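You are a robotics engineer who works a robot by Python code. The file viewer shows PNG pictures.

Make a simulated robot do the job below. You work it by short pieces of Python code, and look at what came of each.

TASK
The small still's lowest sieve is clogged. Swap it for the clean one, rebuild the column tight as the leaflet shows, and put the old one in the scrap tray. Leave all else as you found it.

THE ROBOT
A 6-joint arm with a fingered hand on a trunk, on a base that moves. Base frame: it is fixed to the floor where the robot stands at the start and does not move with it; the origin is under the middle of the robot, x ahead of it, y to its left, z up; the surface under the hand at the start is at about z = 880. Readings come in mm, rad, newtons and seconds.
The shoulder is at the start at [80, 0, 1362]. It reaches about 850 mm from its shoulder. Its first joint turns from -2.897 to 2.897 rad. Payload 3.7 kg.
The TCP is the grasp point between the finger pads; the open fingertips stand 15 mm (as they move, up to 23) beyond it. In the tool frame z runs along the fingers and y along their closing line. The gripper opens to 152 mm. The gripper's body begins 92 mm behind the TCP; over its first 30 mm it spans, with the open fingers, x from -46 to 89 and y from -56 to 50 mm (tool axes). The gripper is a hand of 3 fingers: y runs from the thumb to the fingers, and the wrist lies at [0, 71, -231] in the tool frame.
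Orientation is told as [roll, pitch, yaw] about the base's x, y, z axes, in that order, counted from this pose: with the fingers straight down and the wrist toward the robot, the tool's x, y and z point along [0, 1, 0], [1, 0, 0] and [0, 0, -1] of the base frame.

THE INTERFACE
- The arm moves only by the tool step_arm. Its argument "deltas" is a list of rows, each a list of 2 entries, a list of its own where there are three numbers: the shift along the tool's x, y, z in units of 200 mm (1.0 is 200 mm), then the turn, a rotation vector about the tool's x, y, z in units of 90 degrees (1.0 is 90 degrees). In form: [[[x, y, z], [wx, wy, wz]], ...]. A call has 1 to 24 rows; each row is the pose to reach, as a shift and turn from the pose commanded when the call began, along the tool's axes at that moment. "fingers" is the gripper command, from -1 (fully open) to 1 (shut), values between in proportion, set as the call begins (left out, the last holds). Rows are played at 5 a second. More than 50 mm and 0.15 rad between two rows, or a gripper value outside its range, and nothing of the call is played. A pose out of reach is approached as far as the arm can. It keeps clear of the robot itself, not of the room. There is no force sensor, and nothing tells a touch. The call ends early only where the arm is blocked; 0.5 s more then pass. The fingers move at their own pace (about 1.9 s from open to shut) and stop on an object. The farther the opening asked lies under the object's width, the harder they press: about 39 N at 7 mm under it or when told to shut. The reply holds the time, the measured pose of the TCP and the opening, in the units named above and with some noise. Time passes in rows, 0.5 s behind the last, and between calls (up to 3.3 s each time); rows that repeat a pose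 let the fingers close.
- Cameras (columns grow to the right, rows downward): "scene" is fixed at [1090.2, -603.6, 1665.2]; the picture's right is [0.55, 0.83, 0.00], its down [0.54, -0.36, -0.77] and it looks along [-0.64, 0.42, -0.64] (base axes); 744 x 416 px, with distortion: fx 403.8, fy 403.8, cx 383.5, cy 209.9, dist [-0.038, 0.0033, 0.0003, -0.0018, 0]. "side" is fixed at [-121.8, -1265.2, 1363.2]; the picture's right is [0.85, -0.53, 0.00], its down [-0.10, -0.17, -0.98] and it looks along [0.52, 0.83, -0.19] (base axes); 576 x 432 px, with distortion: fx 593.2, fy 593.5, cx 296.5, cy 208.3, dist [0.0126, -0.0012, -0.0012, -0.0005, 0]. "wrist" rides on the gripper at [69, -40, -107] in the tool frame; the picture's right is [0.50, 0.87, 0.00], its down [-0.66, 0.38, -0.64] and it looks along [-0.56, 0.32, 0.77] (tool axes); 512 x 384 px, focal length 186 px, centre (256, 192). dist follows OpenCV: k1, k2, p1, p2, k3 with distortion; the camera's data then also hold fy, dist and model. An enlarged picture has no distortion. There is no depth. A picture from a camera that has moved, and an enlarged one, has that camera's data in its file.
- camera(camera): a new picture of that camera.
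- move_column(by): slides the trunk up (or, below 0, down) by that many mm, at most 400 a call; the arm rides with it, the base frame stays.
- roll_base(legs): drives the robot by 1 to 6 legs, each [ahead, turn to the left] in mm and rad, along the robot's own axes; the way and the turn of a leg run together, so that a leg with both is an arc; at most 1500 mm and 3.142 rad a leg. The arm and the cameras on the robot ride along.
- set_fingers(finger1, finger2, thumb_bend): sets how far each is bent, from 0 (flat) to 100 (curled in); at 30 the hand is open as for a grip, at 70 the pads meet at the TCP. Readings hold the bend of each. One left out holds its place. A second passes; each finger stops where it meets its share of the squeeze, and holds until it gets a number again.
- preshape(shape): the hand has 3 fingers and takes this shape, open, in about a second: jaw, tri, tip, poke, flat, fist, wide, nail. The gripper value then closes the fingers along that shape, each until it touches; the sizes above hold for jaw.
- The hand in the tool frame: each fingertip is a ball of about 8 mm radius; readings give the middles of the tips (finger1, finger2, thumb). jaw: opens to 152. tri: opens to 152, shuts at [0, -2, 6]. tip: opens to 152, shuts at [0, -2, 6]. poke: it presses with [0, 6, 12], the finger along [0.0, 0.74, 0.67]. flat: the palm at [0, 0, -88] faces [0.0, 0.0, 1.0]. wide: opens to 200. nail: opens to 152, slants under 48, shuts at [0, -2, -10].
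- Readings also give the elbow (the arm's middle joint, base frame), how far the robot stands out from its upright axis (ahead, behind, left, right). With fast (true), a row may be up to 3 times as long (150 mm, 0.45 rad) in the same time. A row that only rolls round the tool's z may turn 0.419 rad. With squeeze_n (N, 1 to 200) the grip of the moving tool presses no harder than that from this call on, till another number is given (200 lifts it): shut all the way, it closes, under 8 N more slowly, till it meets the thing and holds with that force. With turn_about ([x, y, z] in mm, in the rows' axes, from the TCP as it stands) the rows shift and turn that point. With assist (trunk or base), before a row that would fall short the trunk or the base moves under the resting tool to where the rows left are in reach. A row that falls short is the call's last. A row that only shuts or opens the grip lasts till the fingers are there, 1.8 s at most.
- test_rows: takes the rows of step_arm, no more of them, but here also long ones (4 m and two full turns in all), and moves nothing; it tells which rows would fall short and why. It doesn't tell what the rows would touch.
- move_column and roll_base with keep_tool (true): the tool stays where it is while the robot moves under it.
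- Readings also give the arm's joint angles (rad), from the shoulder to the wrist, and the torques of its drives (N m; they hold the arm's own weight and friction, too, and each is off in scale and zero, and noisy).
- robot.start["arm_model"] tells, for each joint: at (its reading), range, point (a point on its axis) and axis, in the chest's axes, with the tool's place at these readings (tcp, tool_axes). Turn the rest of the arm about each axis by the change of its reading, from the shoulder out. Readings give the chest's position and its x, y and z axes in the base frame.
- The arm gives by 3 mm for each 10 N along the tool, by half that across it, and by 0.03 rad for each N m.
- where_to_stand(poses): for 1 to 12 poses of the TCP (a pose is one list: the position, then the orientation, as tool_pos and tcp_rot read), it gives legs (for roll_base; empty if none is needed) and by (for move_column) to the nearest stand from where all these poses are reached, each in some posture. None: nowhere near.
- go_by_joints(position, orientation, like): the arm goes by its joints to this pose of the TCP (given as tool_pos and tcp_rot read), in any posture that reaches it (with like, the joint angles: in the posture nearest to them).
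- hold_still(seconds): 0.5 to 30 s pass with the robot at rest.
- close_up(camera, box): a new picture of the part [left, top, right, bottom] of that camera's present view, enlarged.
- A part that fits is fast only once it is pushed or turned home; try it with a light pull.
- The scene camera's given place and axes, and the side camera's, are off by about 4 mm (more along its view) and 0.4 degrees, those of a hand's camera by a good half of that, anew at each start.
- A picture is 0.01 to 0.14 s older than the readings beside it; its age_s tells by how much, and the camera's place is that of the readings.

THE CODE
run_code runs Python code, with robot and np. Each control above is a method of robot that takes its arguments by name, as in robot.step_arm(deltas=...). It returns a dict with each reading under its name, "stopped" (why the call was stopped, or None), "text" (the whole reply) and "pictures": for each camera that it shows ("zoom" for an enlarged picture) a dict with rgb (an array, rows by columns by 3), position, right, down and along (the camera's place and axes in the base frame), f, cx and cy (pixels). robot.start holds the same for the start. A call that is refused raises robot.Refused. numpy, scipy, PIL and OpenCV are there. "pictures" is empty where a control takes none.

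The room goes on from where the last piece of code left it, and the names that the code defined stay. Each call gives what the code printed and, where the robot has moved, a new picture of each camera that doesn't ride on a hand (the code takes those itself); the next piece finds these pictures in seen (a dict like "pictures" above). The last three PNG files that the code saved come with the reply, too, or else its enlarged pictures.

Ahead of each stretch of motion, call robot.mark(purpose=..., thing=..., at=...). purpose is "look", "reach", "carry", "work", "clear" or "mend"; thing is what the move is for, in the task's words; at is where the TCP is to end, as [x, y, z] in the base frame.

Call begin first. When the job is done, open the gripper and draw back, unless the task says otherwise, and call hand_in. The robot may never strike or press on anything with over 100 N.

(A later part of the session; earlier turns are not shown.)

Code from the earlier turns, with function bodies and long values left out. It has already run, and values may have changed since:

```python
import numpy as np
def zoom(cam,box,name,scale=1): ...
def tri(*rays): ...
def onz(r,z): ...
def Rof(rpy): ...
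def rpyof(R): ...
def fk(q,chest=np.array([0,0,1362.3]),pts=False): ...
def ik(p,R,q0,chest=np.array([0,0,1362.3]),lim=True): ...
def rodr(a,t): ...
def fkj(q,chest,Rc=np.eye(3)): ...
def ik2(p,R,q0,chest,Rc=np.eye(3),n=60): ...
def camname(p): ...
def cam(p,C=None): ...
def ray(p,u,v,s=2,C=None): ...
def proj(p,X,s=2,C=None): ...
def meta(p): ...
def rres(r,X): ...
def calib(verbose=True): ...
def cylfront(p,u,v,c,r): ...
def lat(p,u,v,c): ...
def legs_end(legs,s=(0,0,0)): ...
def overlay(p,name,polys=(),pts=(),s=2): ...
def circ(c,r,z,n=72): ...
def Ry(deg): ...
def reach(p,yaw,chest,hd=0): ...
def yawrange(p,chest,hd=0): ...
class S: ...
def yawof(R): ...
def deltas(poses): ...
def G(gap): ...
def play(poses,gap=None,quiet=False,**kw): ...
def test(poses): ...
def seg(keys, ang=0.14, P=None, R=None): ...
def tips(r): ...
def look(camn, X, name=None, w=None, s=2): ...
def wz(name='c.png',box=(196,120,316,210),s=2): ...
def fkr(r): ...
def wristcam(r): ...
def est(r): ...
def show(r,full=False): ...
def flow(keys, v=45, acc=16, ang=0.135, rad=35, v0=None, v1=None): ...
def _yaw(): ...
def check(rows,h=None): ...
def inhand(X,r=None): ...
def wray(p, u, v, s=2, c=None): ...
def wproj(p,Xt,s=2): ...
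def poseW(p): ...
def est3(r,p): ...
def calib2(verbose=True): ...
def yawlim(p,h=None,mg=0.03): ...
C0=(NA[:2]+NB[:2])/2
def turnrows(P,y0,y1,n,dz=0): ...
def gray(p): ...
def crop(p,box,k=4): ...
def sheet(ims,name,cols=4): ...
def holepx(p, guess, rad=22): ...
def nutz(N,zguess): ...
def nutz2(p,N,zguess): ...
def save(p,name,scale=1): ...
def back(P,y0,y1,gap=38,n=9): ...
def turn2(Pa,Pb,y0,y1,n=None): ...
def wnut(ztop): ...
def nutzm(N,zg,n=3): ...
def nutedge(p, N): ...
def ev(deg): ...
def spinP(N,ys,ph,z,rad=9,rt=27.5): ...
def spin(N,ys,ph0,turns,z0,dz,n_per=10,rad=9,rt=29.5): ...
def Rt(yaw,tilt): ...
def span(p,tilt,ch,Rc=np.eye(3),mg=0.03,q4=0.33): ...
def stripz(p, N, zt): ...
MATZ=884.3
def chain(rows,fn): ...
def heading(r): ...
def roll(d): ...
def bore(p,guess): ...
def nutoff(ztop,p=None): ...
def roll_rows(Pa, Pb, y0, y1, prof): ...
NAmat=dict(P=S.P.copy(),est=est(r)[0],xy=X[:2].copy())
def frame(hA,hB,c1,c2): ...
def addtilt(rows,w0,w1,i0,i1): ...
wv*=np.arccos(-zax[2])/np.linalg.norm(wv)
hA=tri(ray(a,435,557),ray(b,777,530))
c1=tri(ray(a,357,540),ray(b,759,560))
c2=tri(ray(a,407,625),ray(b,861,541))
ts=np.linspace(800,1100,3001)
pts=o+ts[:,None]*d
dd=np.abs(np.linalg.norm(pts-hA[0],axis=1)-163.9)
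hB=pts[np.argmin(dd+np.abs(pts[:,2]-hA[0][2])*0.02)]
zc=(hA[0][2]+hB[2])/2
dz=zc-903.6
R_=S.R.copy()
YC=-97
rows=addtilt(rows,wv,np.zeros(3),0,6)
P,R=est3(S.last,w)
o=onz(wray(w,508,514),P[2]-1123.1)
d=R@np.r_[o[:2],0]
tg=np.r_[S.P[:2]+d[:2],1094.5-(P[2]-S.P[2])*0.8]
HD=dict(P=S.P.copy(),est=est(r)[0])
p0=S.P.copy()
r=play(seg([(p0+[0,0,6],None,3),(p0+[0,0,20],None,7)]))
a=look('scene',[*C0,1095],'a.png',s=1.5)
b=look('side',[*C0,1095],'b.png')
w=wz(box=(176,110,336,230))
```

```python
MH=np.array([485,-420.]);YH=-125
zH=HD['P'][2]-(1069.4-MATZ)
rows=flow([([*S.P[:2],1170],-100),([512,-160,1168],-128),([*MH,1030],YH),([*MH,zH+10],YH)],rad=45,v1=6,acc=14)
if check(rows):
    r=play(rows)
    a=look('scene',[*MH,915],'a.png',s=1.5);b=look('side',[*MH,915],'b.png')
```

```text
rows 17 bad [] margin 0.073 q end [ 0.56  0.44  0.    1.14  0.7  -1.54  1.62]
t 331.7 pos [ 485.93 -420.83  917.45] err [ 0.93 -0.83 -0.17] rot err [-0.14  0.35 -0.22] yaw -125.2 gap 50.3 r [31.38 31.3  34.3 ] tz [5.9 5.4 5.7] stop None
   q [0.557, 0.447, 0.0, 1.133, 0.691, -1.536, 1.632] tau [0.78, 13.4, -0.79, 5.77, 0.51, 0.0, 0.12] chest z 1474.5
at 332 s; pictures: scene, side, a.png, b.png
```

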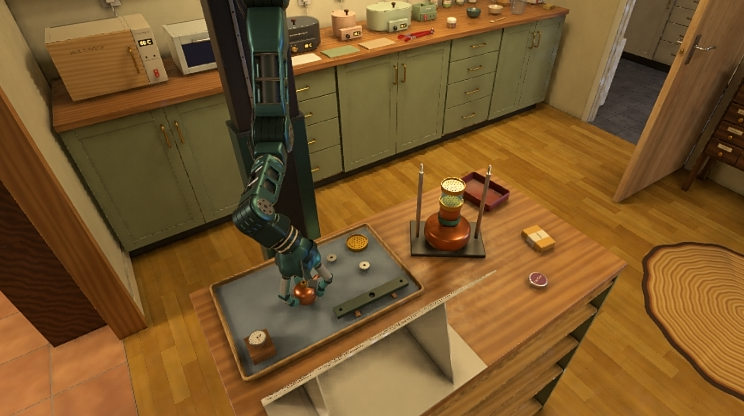

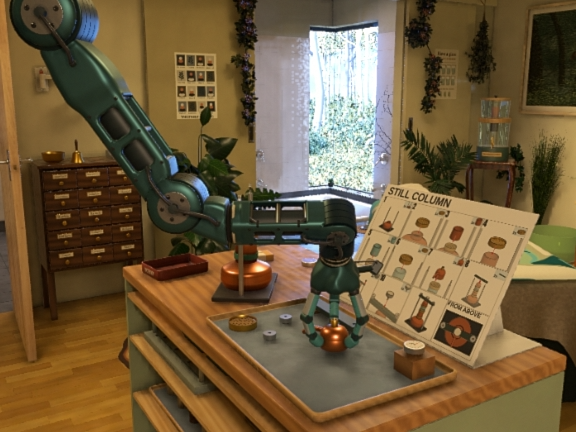

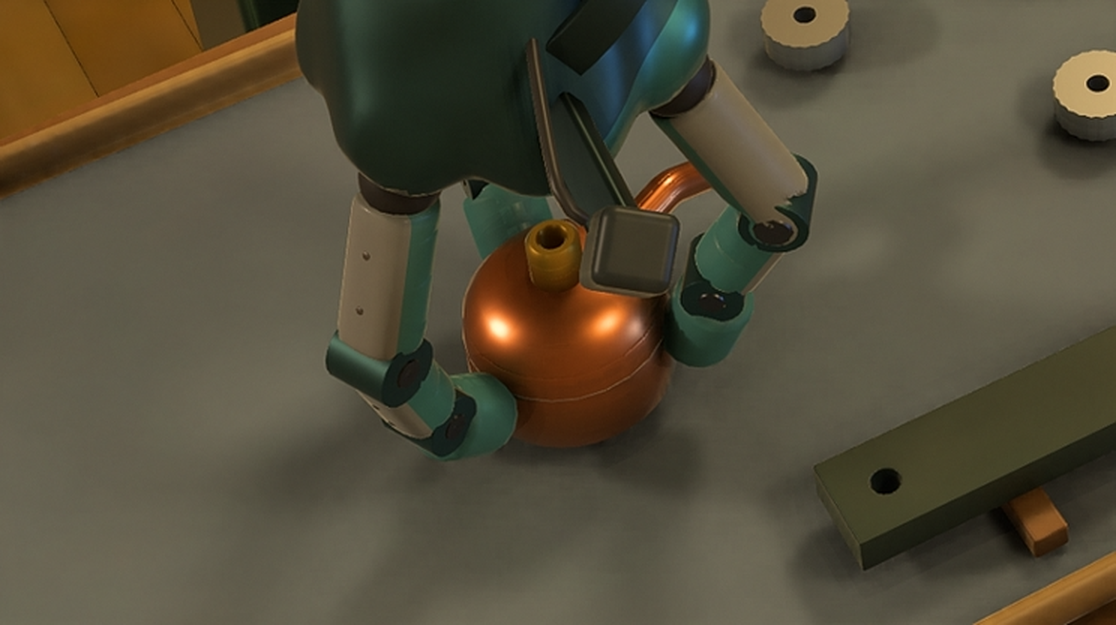

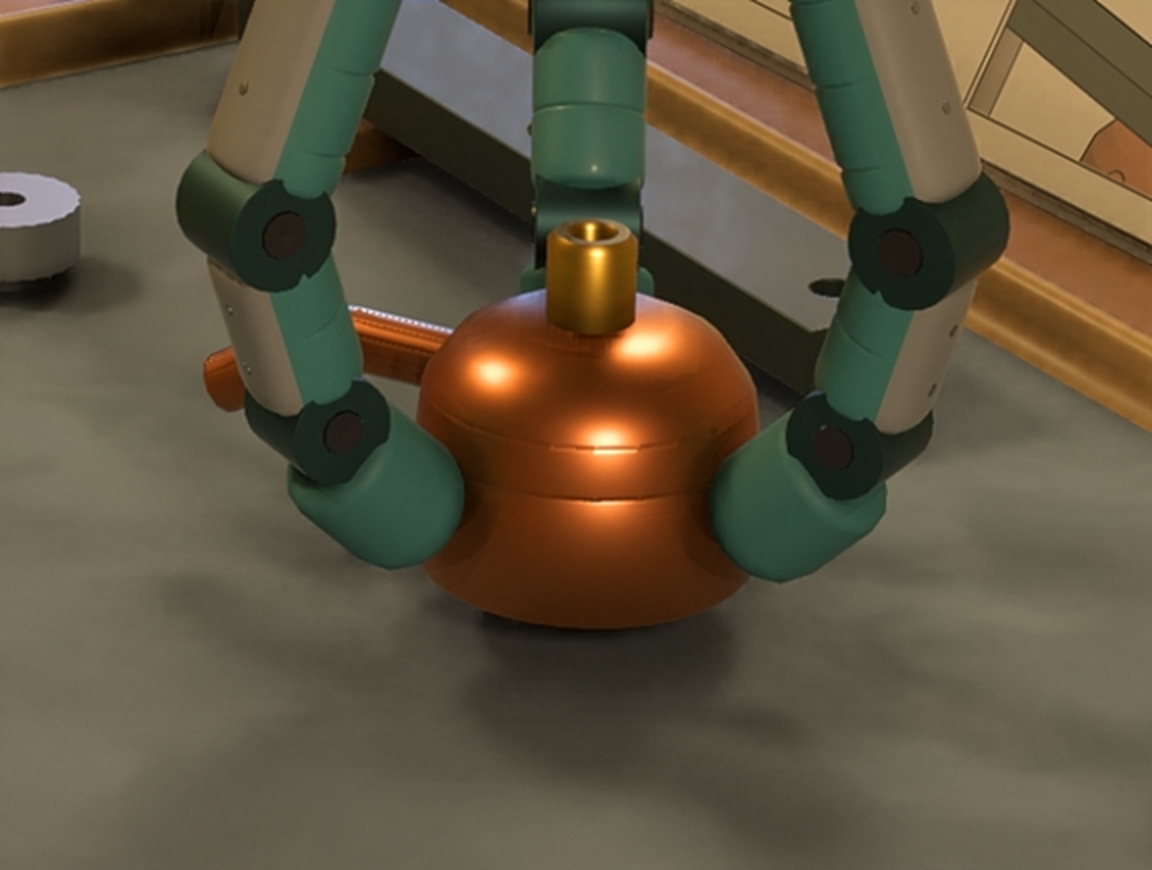

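```python
X,e=tri(ray(a,552,236,1.5),ray(b,592,231));print(X,e,inhand(X))
dz=X[2]-(MATZ+53.7)+0.2
r=play(seg([(S.P+[0,0,-dz*0.6],None,7),(S.P+[0,0,-dz],None,3)]))
HDmat=dict(P=S.P.copy(),est=est(r)[0],xy=X[:2].copy())
robot.mark(purpose="clear",thing="head of the still",at=[485,-420,970])
r=play([(S.P,S.R)],gap=76,quiet=True)
robot.mark(purpose="reach",thing="copper tube",at=[*map(float,C0),1004])
rows=flow([([*MH,1020],YH),([512,-160,1162],-128),([*(C0-[0.8,0]),1162],YC),([*(C0-[0.8,0]),1088],YC)],rad=45,v1=8,acc=14)
if check(rows):
    r=play(rows)
    a=look('scene',[*C0,1095],'a.png',s=1.5);b=look('side',[*C0,1095],'b.png',s=1.5);w=wz(box=(176,110,336,230))
```

```text
[ 488.25 -418.95  947.8 ] [0.09, 0.09] [  0.71  -2.71 -30.37]
t 333.6 pos [ 486.38 -420.95  908.43] err [ 1.38 -0.95  0.81] rot err [-0.06  0.21 -0.25] yaw -125.2 gap 50.2 r [31.38 31.3  34.3 ] tz [5.9 5.4 5.7] stop None
   q [0.559, 0.452, 0.0, 1.086, 0.695, -1.504, 1.604] tau [0.49, 13.94, -0.7, 5.41, 0.54, -0.05, 0.16] chest z 1474.5
rows 17 bad [] margin 0.091 q end [-0.36  0.62  0.    1.48  0.61 -1.69  2.27]
t 338.8 pos [ 515.88   -4.9  1089.17] err [0.73 1.23 1.17] rot err [-0.19  0.2   0.11] yaw -96.9 gap 76.3 r [46.04 46.14 46.3 ] tz [5.8 5.8 5.6] stop None
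   q [-0.367, 0.625, 0.0, 1.471, 0.604, -1.693, 2.272] tau [0.94, 14.96, -0.73, 5.16, 0.3, 0.34, 0.14] chest z 1475.6
at 339 s; pictures: scene, side, a.png, b.png, c.png
```

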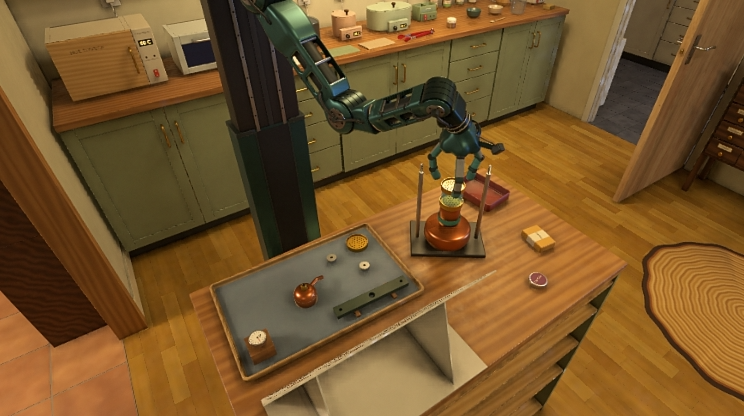

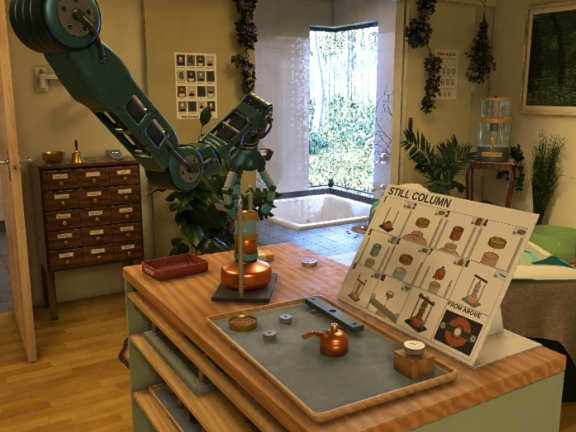

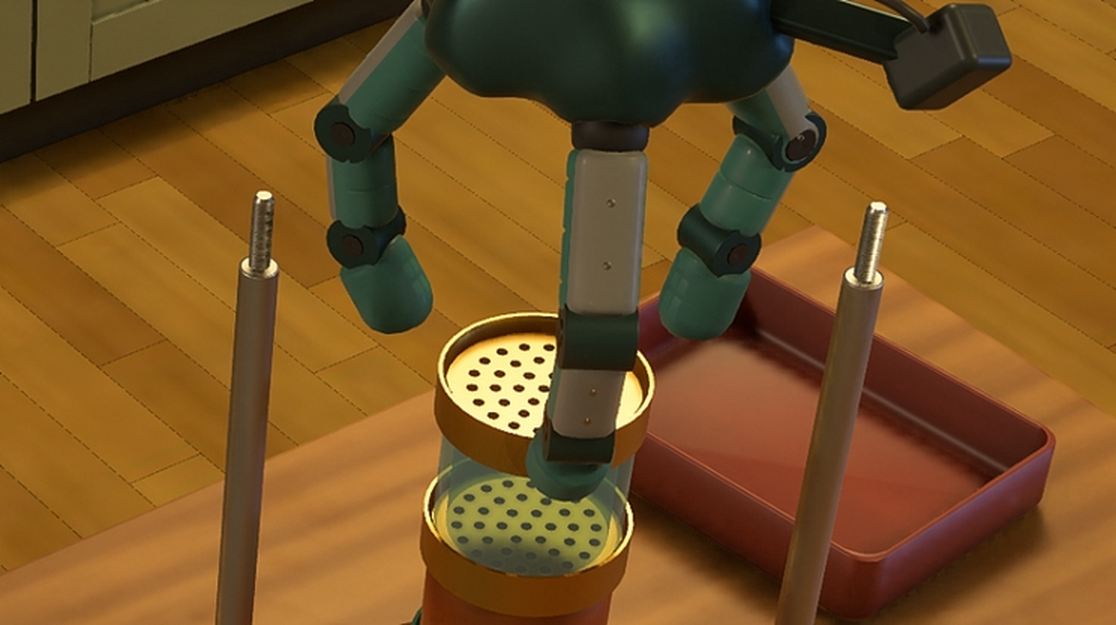

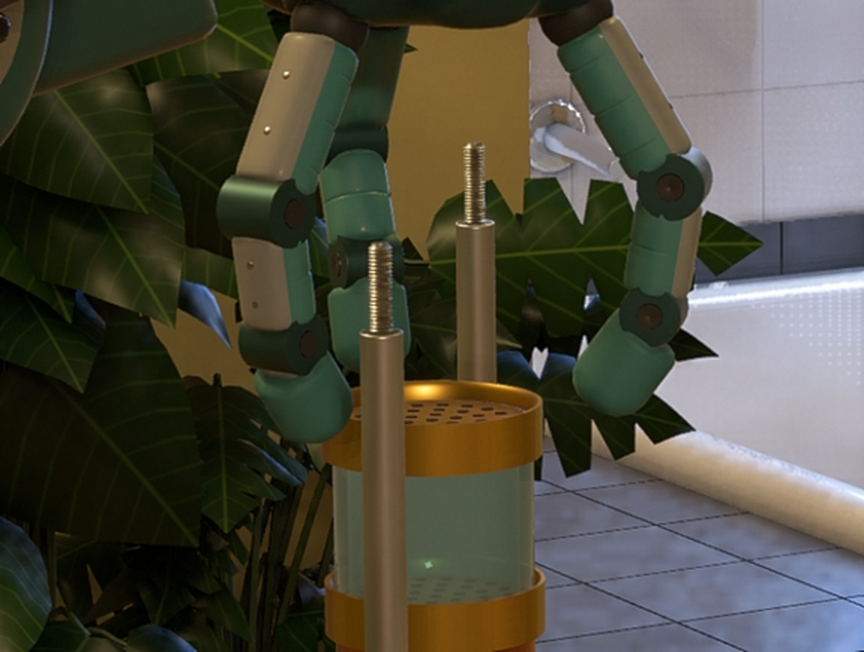

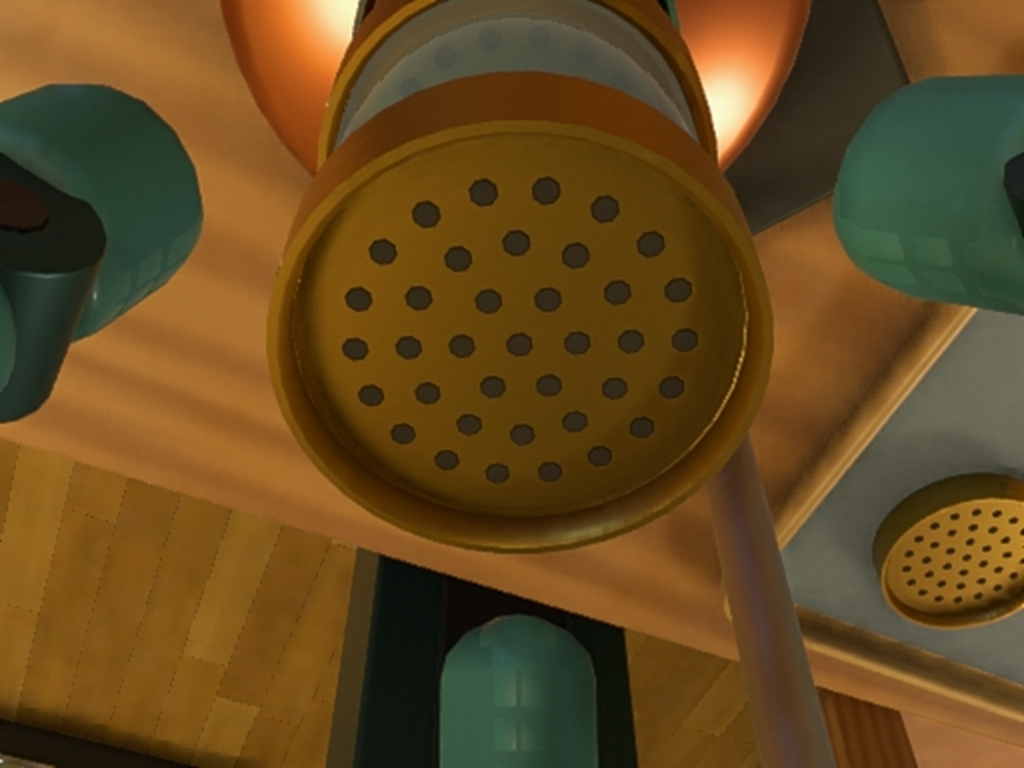

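```python
P,R=est3(S.last,w);o=onz(wray(w,519,344),P[2]-1069.5);d=R@np.r_[o[:2],0];print(o,d,P)
tg=np.r_[S.P[:2]+d[:2],1004.0]
rows=flow([(tg+[0,0,75],YC),(tg,YC)],v=18,acc=7,v1=4,rad=5)
if check(rows):
    r=play(rows)
    a=look('scene',[*C0,1090],'a.png',w=220);b=look('side',[*C0,1090],'b.png',w=190);w=wz(box=(136,80,376,260))
```

```text
[-0.53  1.12 19.61] [-0.66 -1.05  0.01] [ 515.83   -4.73 1089.11]
rows 7 bad [] margin 0.325 q end [-0.36  0.54  0.    1.29  0.6  -1.47  2.12]
t 340.5 pos [ 514.94   -7.51 1002.61] err [ 0.44 -0.33 -1.39] rot err [-0.22  0.23  0.03] yaw -97.0 gap 76.3 r [46.04 46.14 46.3 ] tz [5.8 5.8 5.6] stop None
   q [-0.363, 0.552, 0.0, 1.271, 0.602, -1.47, 2.117] tau [0.22, 14.64, -0.44, 6.47, 0.46, 0.32, 0.09] chest z 1474.6
at 341 s; pictures: scene, side, a.png, b.png, c.png
```

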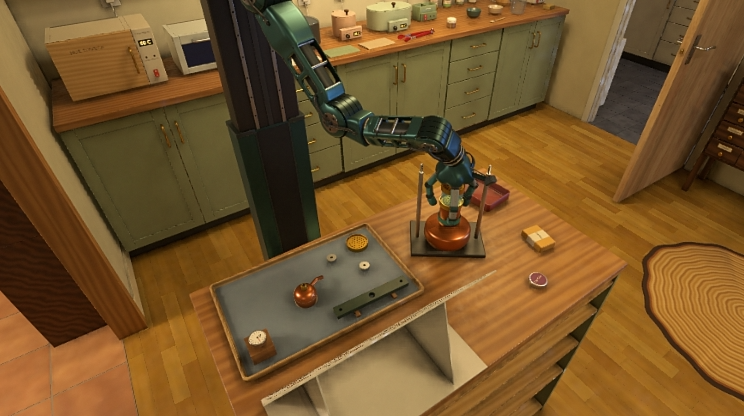

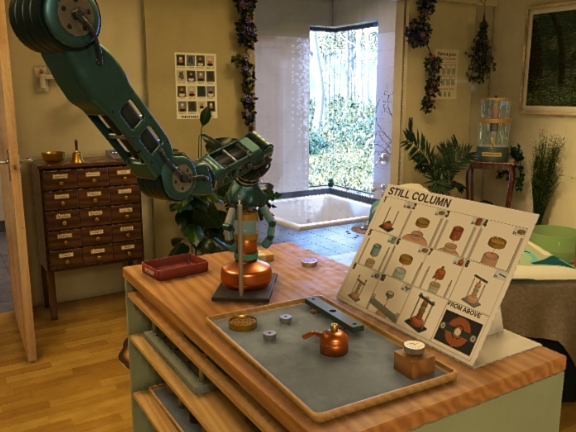

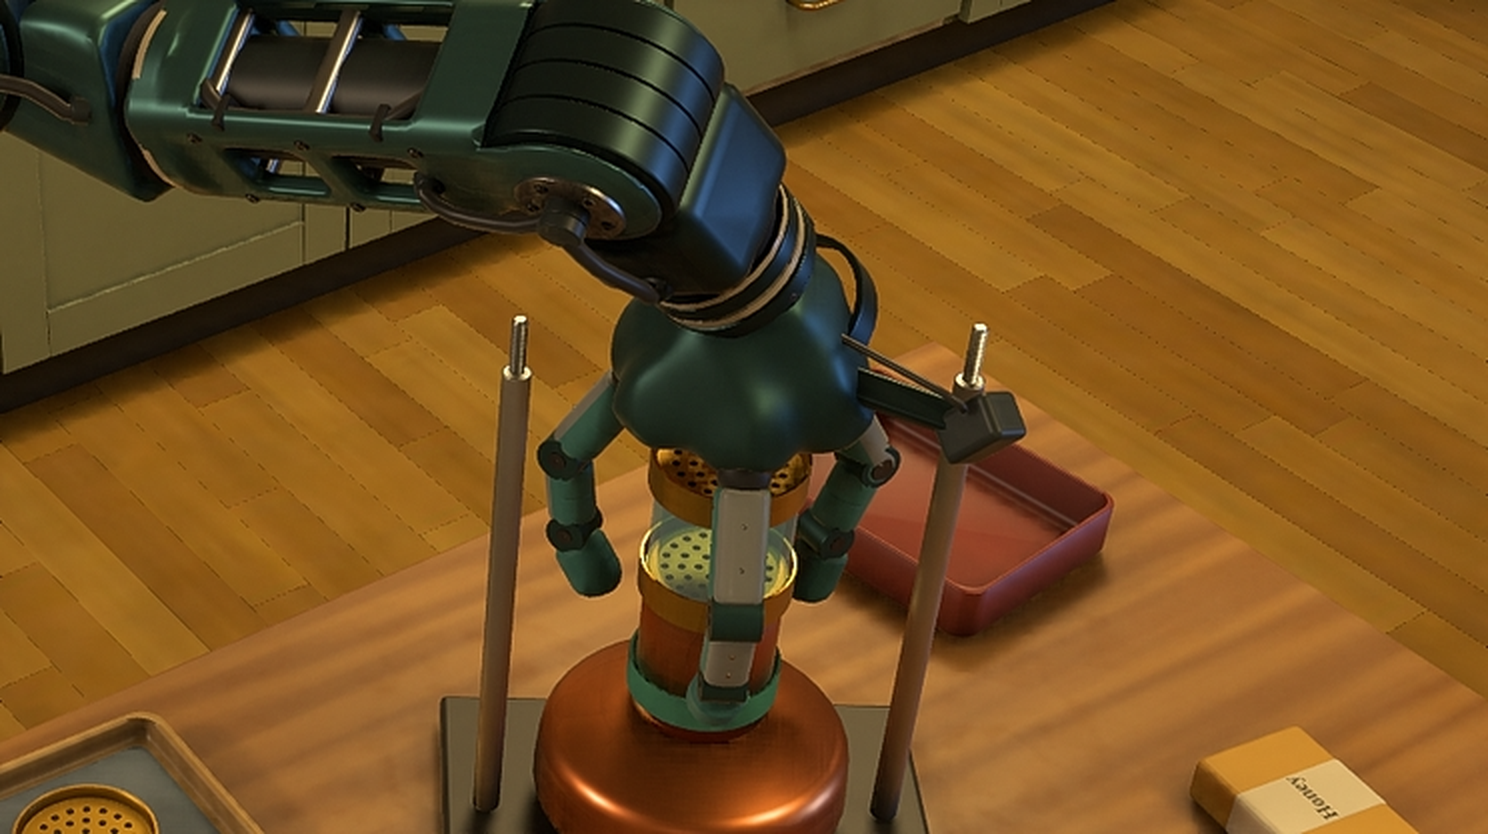

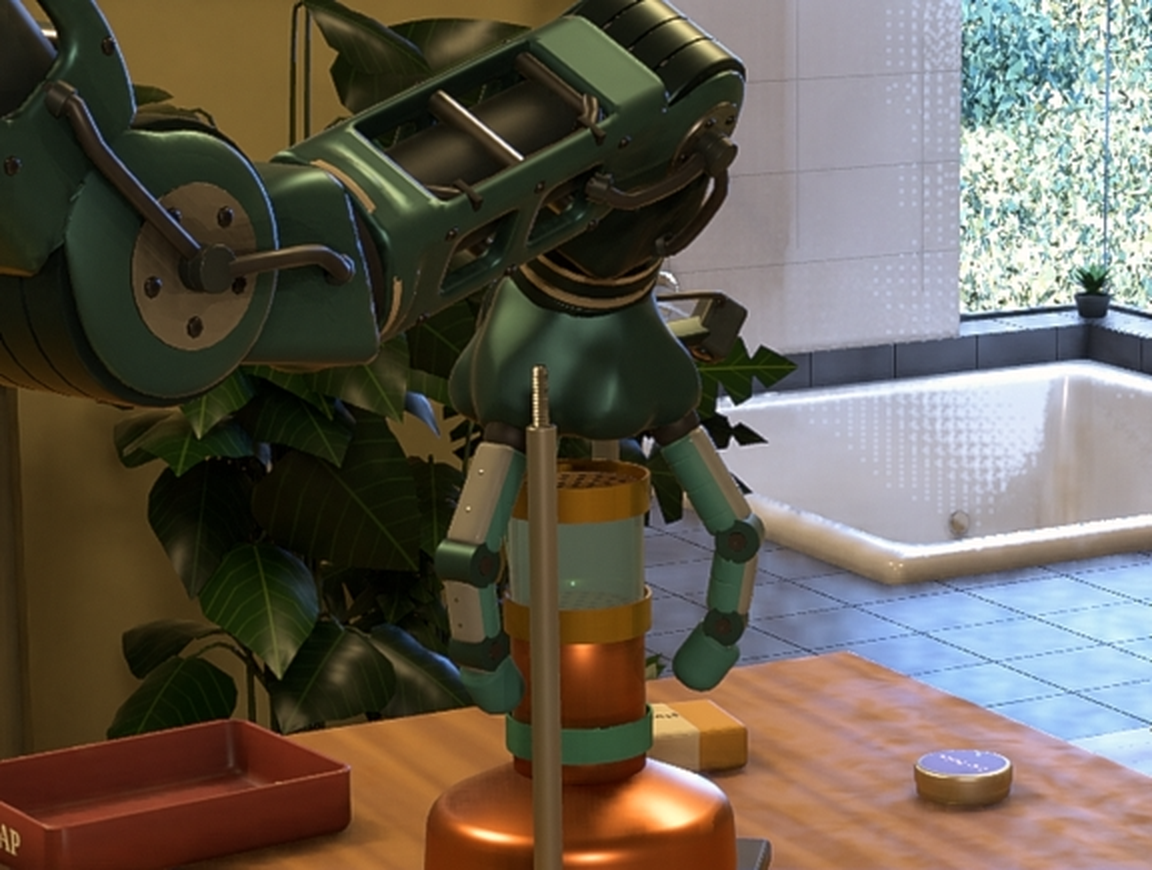

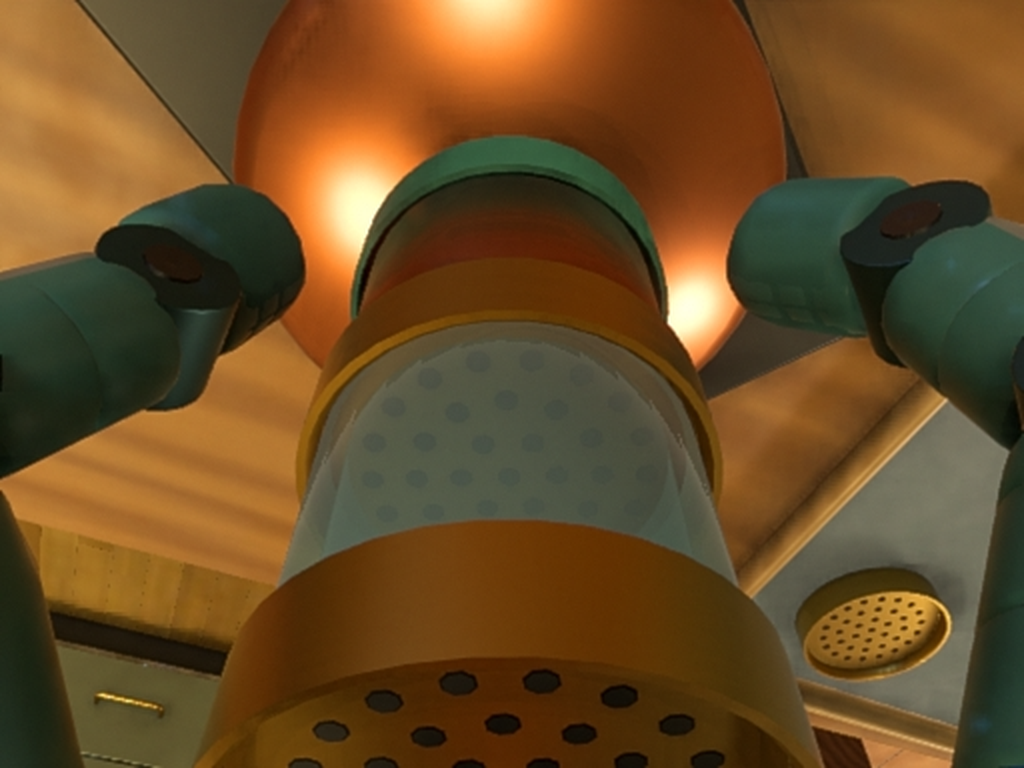

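```python
P,R=est3(S.last,w);o=onz(wray(w,510,476),P[2]-1020.5);d=R@np.r_[o[:2],0];print(o,d,P)
tg=np.r_[S.P[:2]+d[:2],S.P[2]+1.0]
if np.linalg.norm(d)>1.0: r=play([(tg,S.R)],quiet=True)
r=play([(S.P,S.R)],gap=0,squeeze_n=22)
ST=dict(P=S.P.copy(),est=est(r)[0]);w_st0=wz(None,box=(136,80,376,260));b_st0=look('side',[*C0,1020]);a_st0=look('scene',[*C0,1020])
robot.mark(purpose="carry",thing="copper tube with the two upper sieves and the glass",at=[405,-505,917])
p0=S.P.copy()
r=play(seg([(p0+[0,0,6],None,2),(p0+[0,0,16],None,5)]))
a=look('scene',[*C0,1020],'a.png',s=1.5);b=look('side',[*C0,1020],'b.png');w=wz(box=(136,80,376,260))
```

```text
[  1.71  -1.48 -17.75] [ 1.87  1.26 -0.01] [ 514.95   -7.63 1002.75]
t 342.5 pos [ 517.26   -6.9  1005.67] err [ 0.89 -0.98  0.67] rot err [-0.2   0.16  0.08] yaw -96.9 gap 50.0 r [31.9  33.82 34.3 ] tz [5.5 5.6 6.2] stop None
   q [-0.363, 0.559, 0.0, 1.269, 0.602, -1.473, 2.117] tau [1.02, 14.31, -0.01, 4.71, 0.31, 0.51, 0.1] chest z 1474.6
t 343.9 pos [ 517.72   -5.22 1021.25] err [1.35 0.7  0.25] rot err [-0.2   0.23  0.07] yaw -96.9 gap 48.9 r [31.06 31.4  31.8 ] tz [6.3 6.1 6.2] stop None
   q [-0.365, 0.567, 0.0, 1.312, 0.6, -1.515, 2.149] tau [0.38, 16.57, -0.35, 6.36, 0.57, 0.52, 0.13] chest z 1474.4
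at 344 s; pictures: scene, side, a.png, b.png, c.png
```

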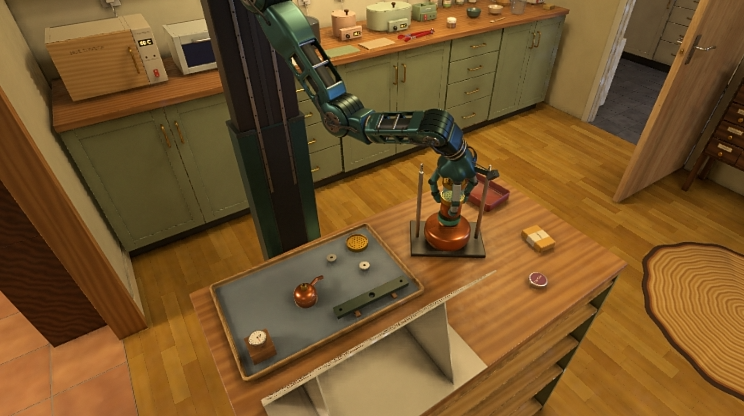

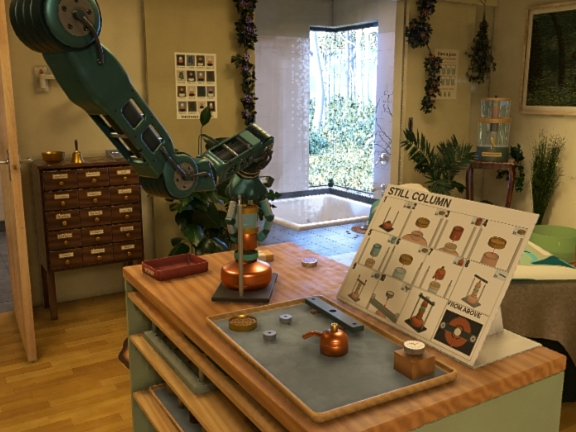

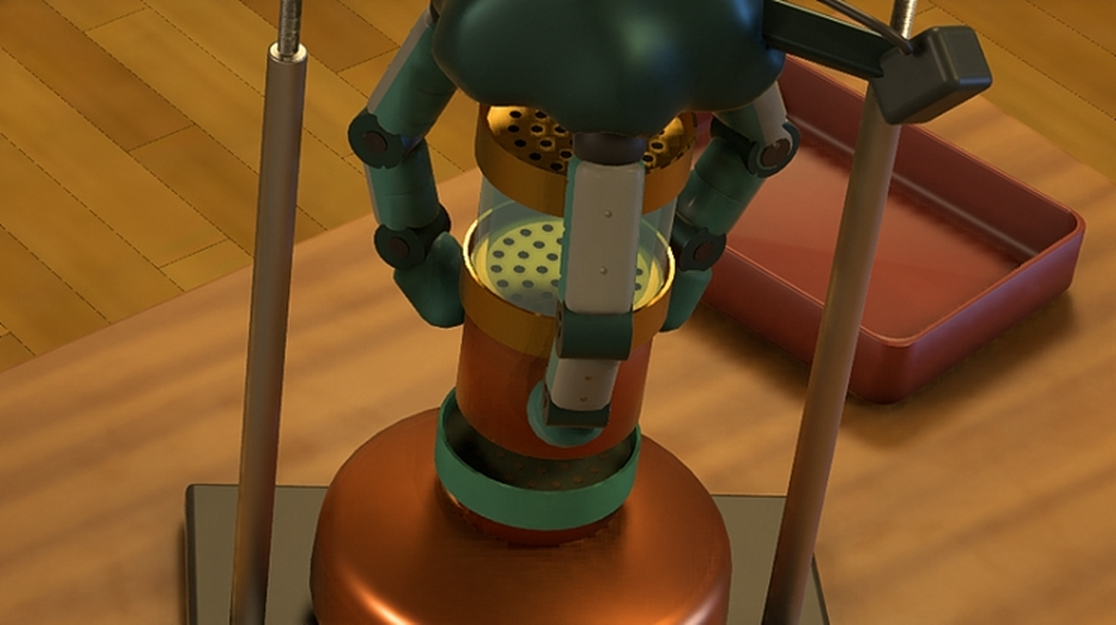

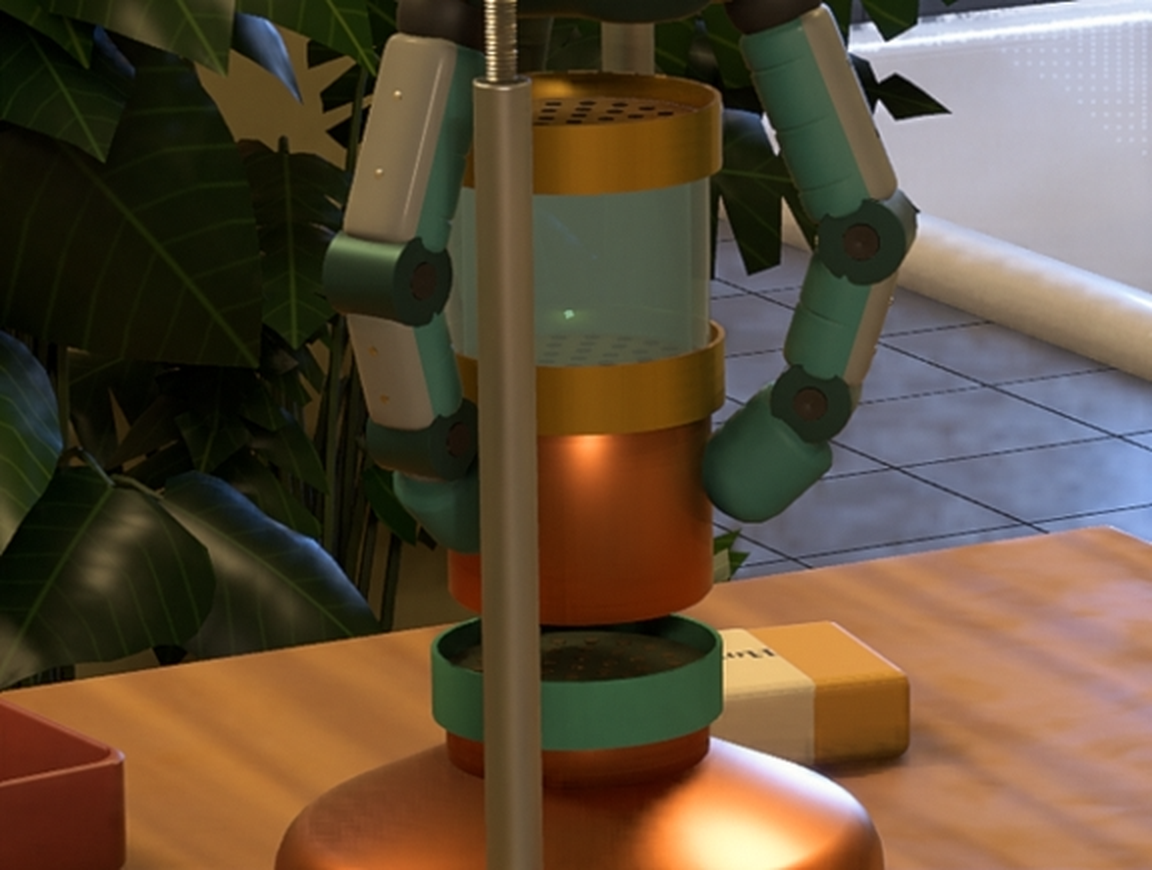

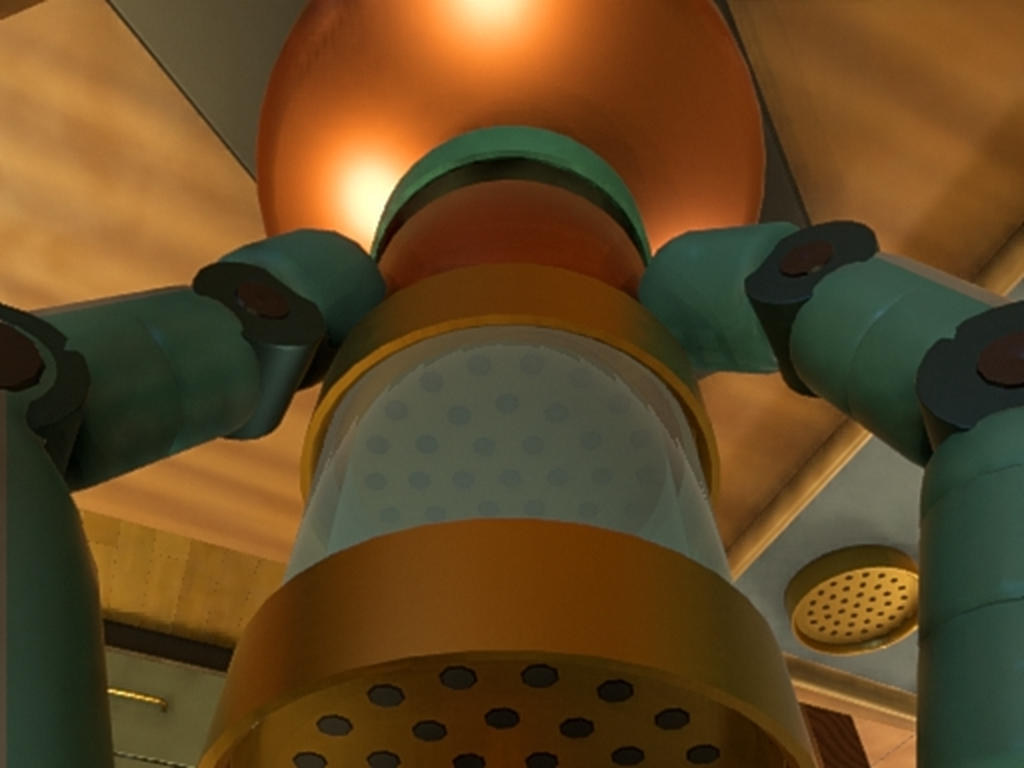

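```python
MS=np.array([408,-505.]);YS=-152
zS=ST['P'][2]-(971.3-MATZ)
rows=flow([([*S.P[:2],1178],-99),([520,-150,1176],-128),([440,-440,1075],-150),([*MS,1030],YS),([*MS,zS+11],YS)],rad=35,v=40,v1=6,acc=11)
if check(rows):
    r=play(rows)
    a=look('scene',[*MS,940],'a.png',s=1.5);b=look('side',[*MS,940],'b.png',w=120);w=wz(box=(136,80,376,260))
```

```text
rows 24 bad [] margin 0.062 q end [ 0.82  0.3   0.    1.41  0.67 -1.5   1.87]
t 349.3 pos [ 410.11 -504.93  930.8 ] err [2.11 0.07 1.8 ] rot err [-0.07  0.31 -0.02] yaw -152.0 gap 48.5 r [31.06 31.4  31.8 ] tz [6.3 6.1 6.2] stop None
   q [0.815, 0.307, 0.0, 1.403, 0.663, -1.504, 1.876] tau [0.66, 12.5, -0.35, 7.68, 0.64, 0.15, 0.21] chest z 1474.3
at 349 s; pictures: scene, side, a.png, b.png, c.png
```

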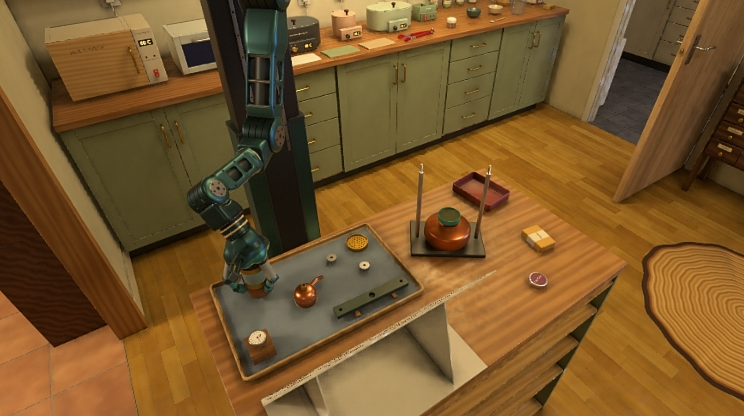

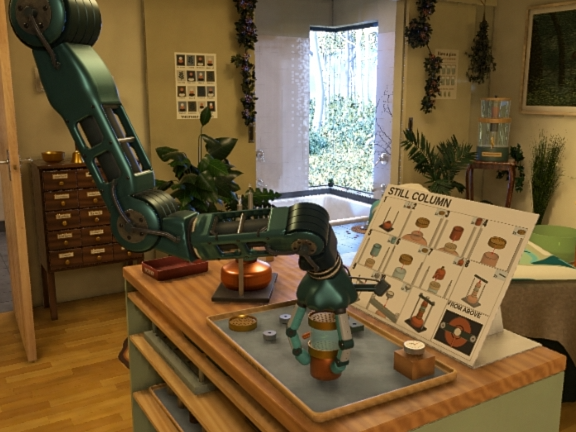

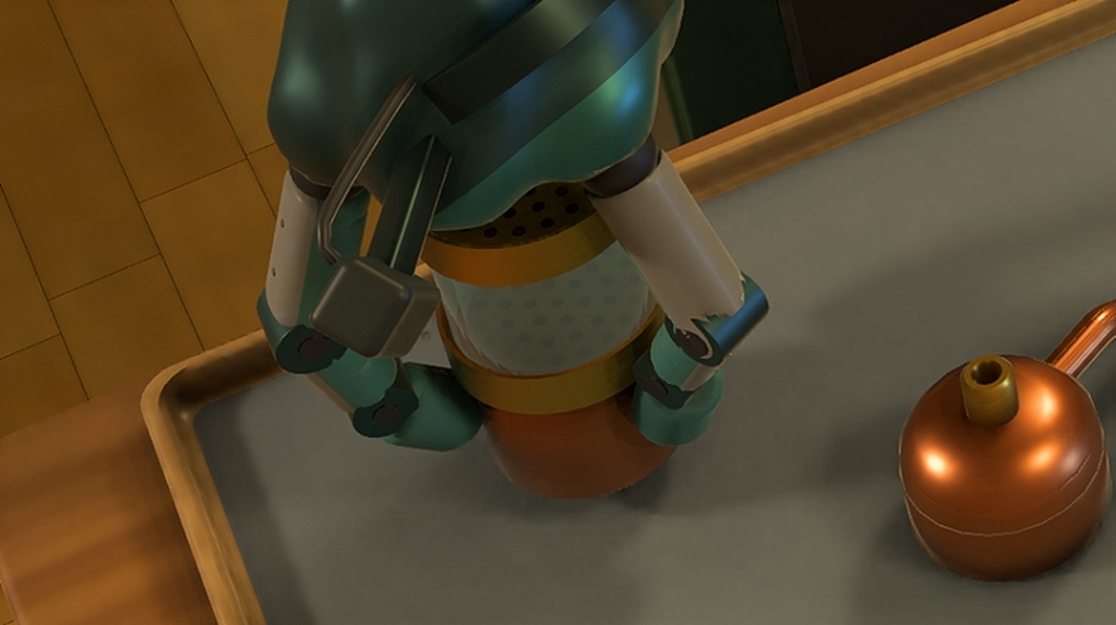

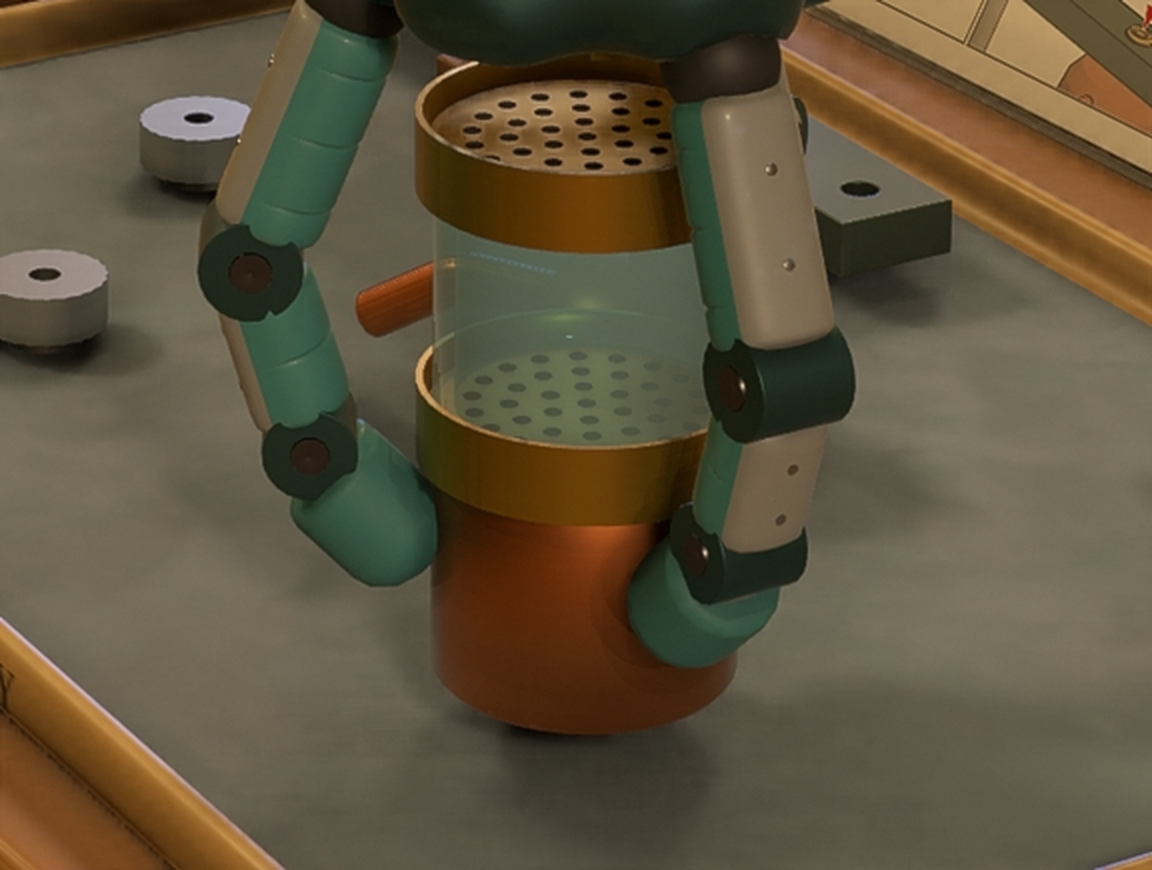

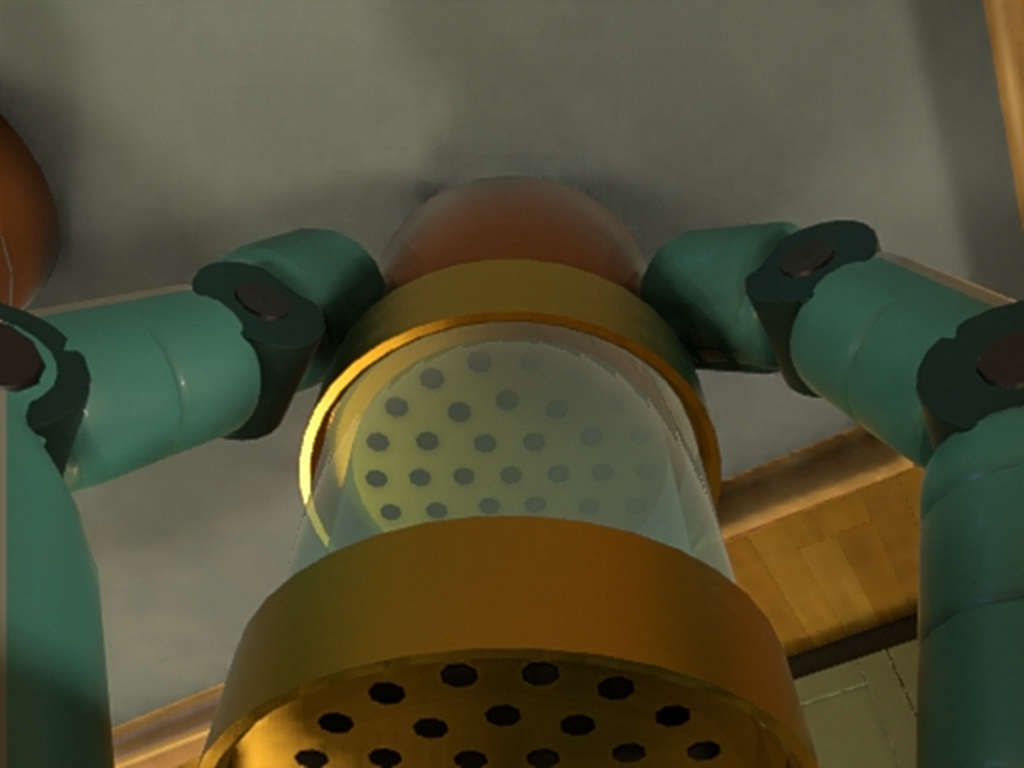

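```python
def wr(p,u,v,PR):
    o,d=wray(p,u,v);return PR[0]+PR[1]@o,PR[1]@d
PR=est3(S.last,w);X,e=tri(wr(w,511,474,PR),ray(b,587,403));print(X,e,'top',lat(b,586,126,X[:2]),'bottom',cylfront(b,585,735,X[:2],26.9)[2],X[2]-49.2)
dz=X[2]-49.2-MATZ+0.3
r=play(seg([(S.P+[0,0,-dz*0.65],None,4),(S.P+[0,0,-dz],None,2)]))
STmat=dict(P=S.P.copy(),est=est(r)[0],xy=X[:2].copy())
b1=look('side',[*MS,940],'a.png',w=120,s=1.2)
print('bottom now',STmat['est'][2]-(PR[0][2]-(X[2]-49.2)))
```

```text
[ 410.37 -504.77  945.47] [0.07, 0.07] top (-0.71, 996.4) bottom 896.8259530043688 896.2748743714126
t 350.8 pos [ 409.47 -505.64  917.93] err [ 1.47 -0.64  1.2 ] rot err [-0.06  0.26 -0.05] yaw -152.0 gap 48.2 r [31.06 31.4  31.8 ] tz [6.3 6.1 6.2] stop None
   q [0.817, 0.311, 0.0, 1.351, 0.667, -1.466, 1.845] tau [0.77, 12.65, -0.4, 5.83, 0.66, 0.27, 0.13] chest z 1474.3
bottom now 883.2635924392583
at 351 s; pictures: scene, side, a.png
```

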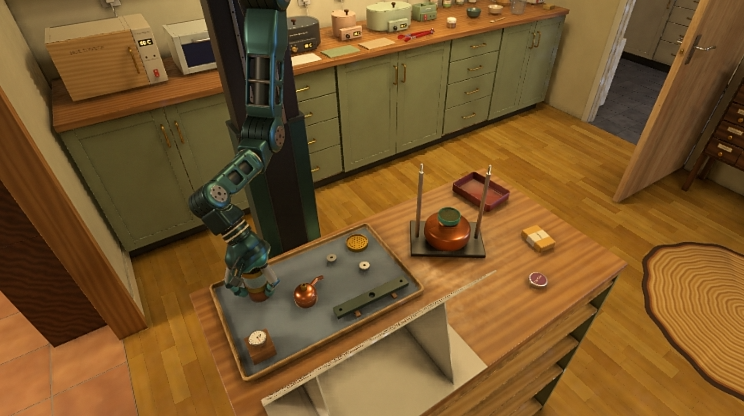

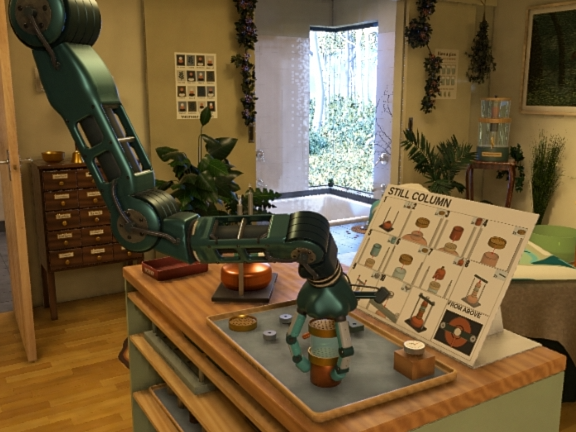

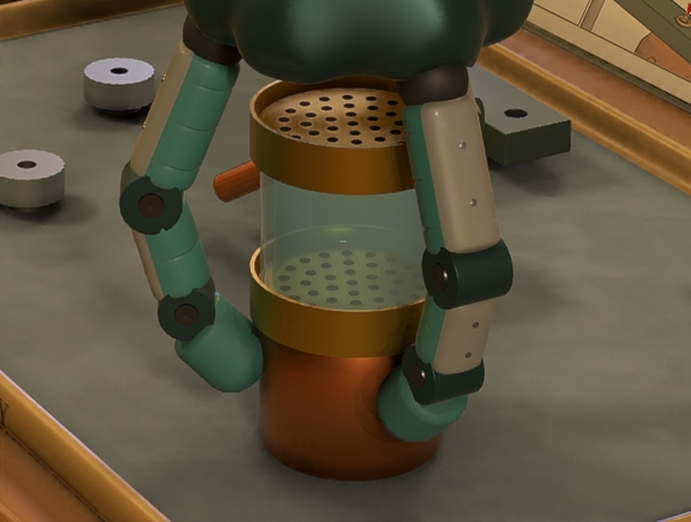

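```python
robot.mark(purpose="clear",thing="copper tube with the two upper sieves and the glass",at=[408,-505,1030])
r=play([(S.P,S.R)],gap=78,quiet=True)
rows=seg([([*MS,S.P[2]+8],None,8),([*MS,S.P[2]+26],None,18),([*MS,S.P[2]+86],None,30)])
robot.mark(purpose="reach",thing="clogged sieve",at=[*map(float,C0),977.5])
YC=-96
rows=chain(rows,lambda:flow([([*MS,1050],YS),([440,-430,1090],-150),([515,-150,1165],-126),([*C0,1163],YC),([*C0,998],YC)],rad=35,v=48,v0=30,v1=7,acc=15))
if check(rows):
    r=play(rows)
    a=look('scene',[*C0,1070],'a.png',w=220);b=look('side',[*C0,1070],'b.png',w=190);w=wz(box=(176,100,336,220))
```

```text
rows 22 bad [] margin 0.062 q end [-0.36  0.55  0.    1.25  0.61 -1.46  2.09]
t 357.1 pos [515.67  -5.94 998.76] err [-0.28  0.19  0.76] rot err [0.   0.12 0.01] yaw -96.0 gap 77.6 r [46.66 46.95 46.9 ] tz [5.8 5.6 6.1] stop None
   q [-0.363, 0.555, 0.0, 1.246, 0.611, -1.459, 2.087] tau [1.06, 13.39, -0.52, 6.05, 0.28, 0.11, 0.21] chest z 1475.4
at 357 s; pictures: scene, side, a.png, b.png, c.png
```

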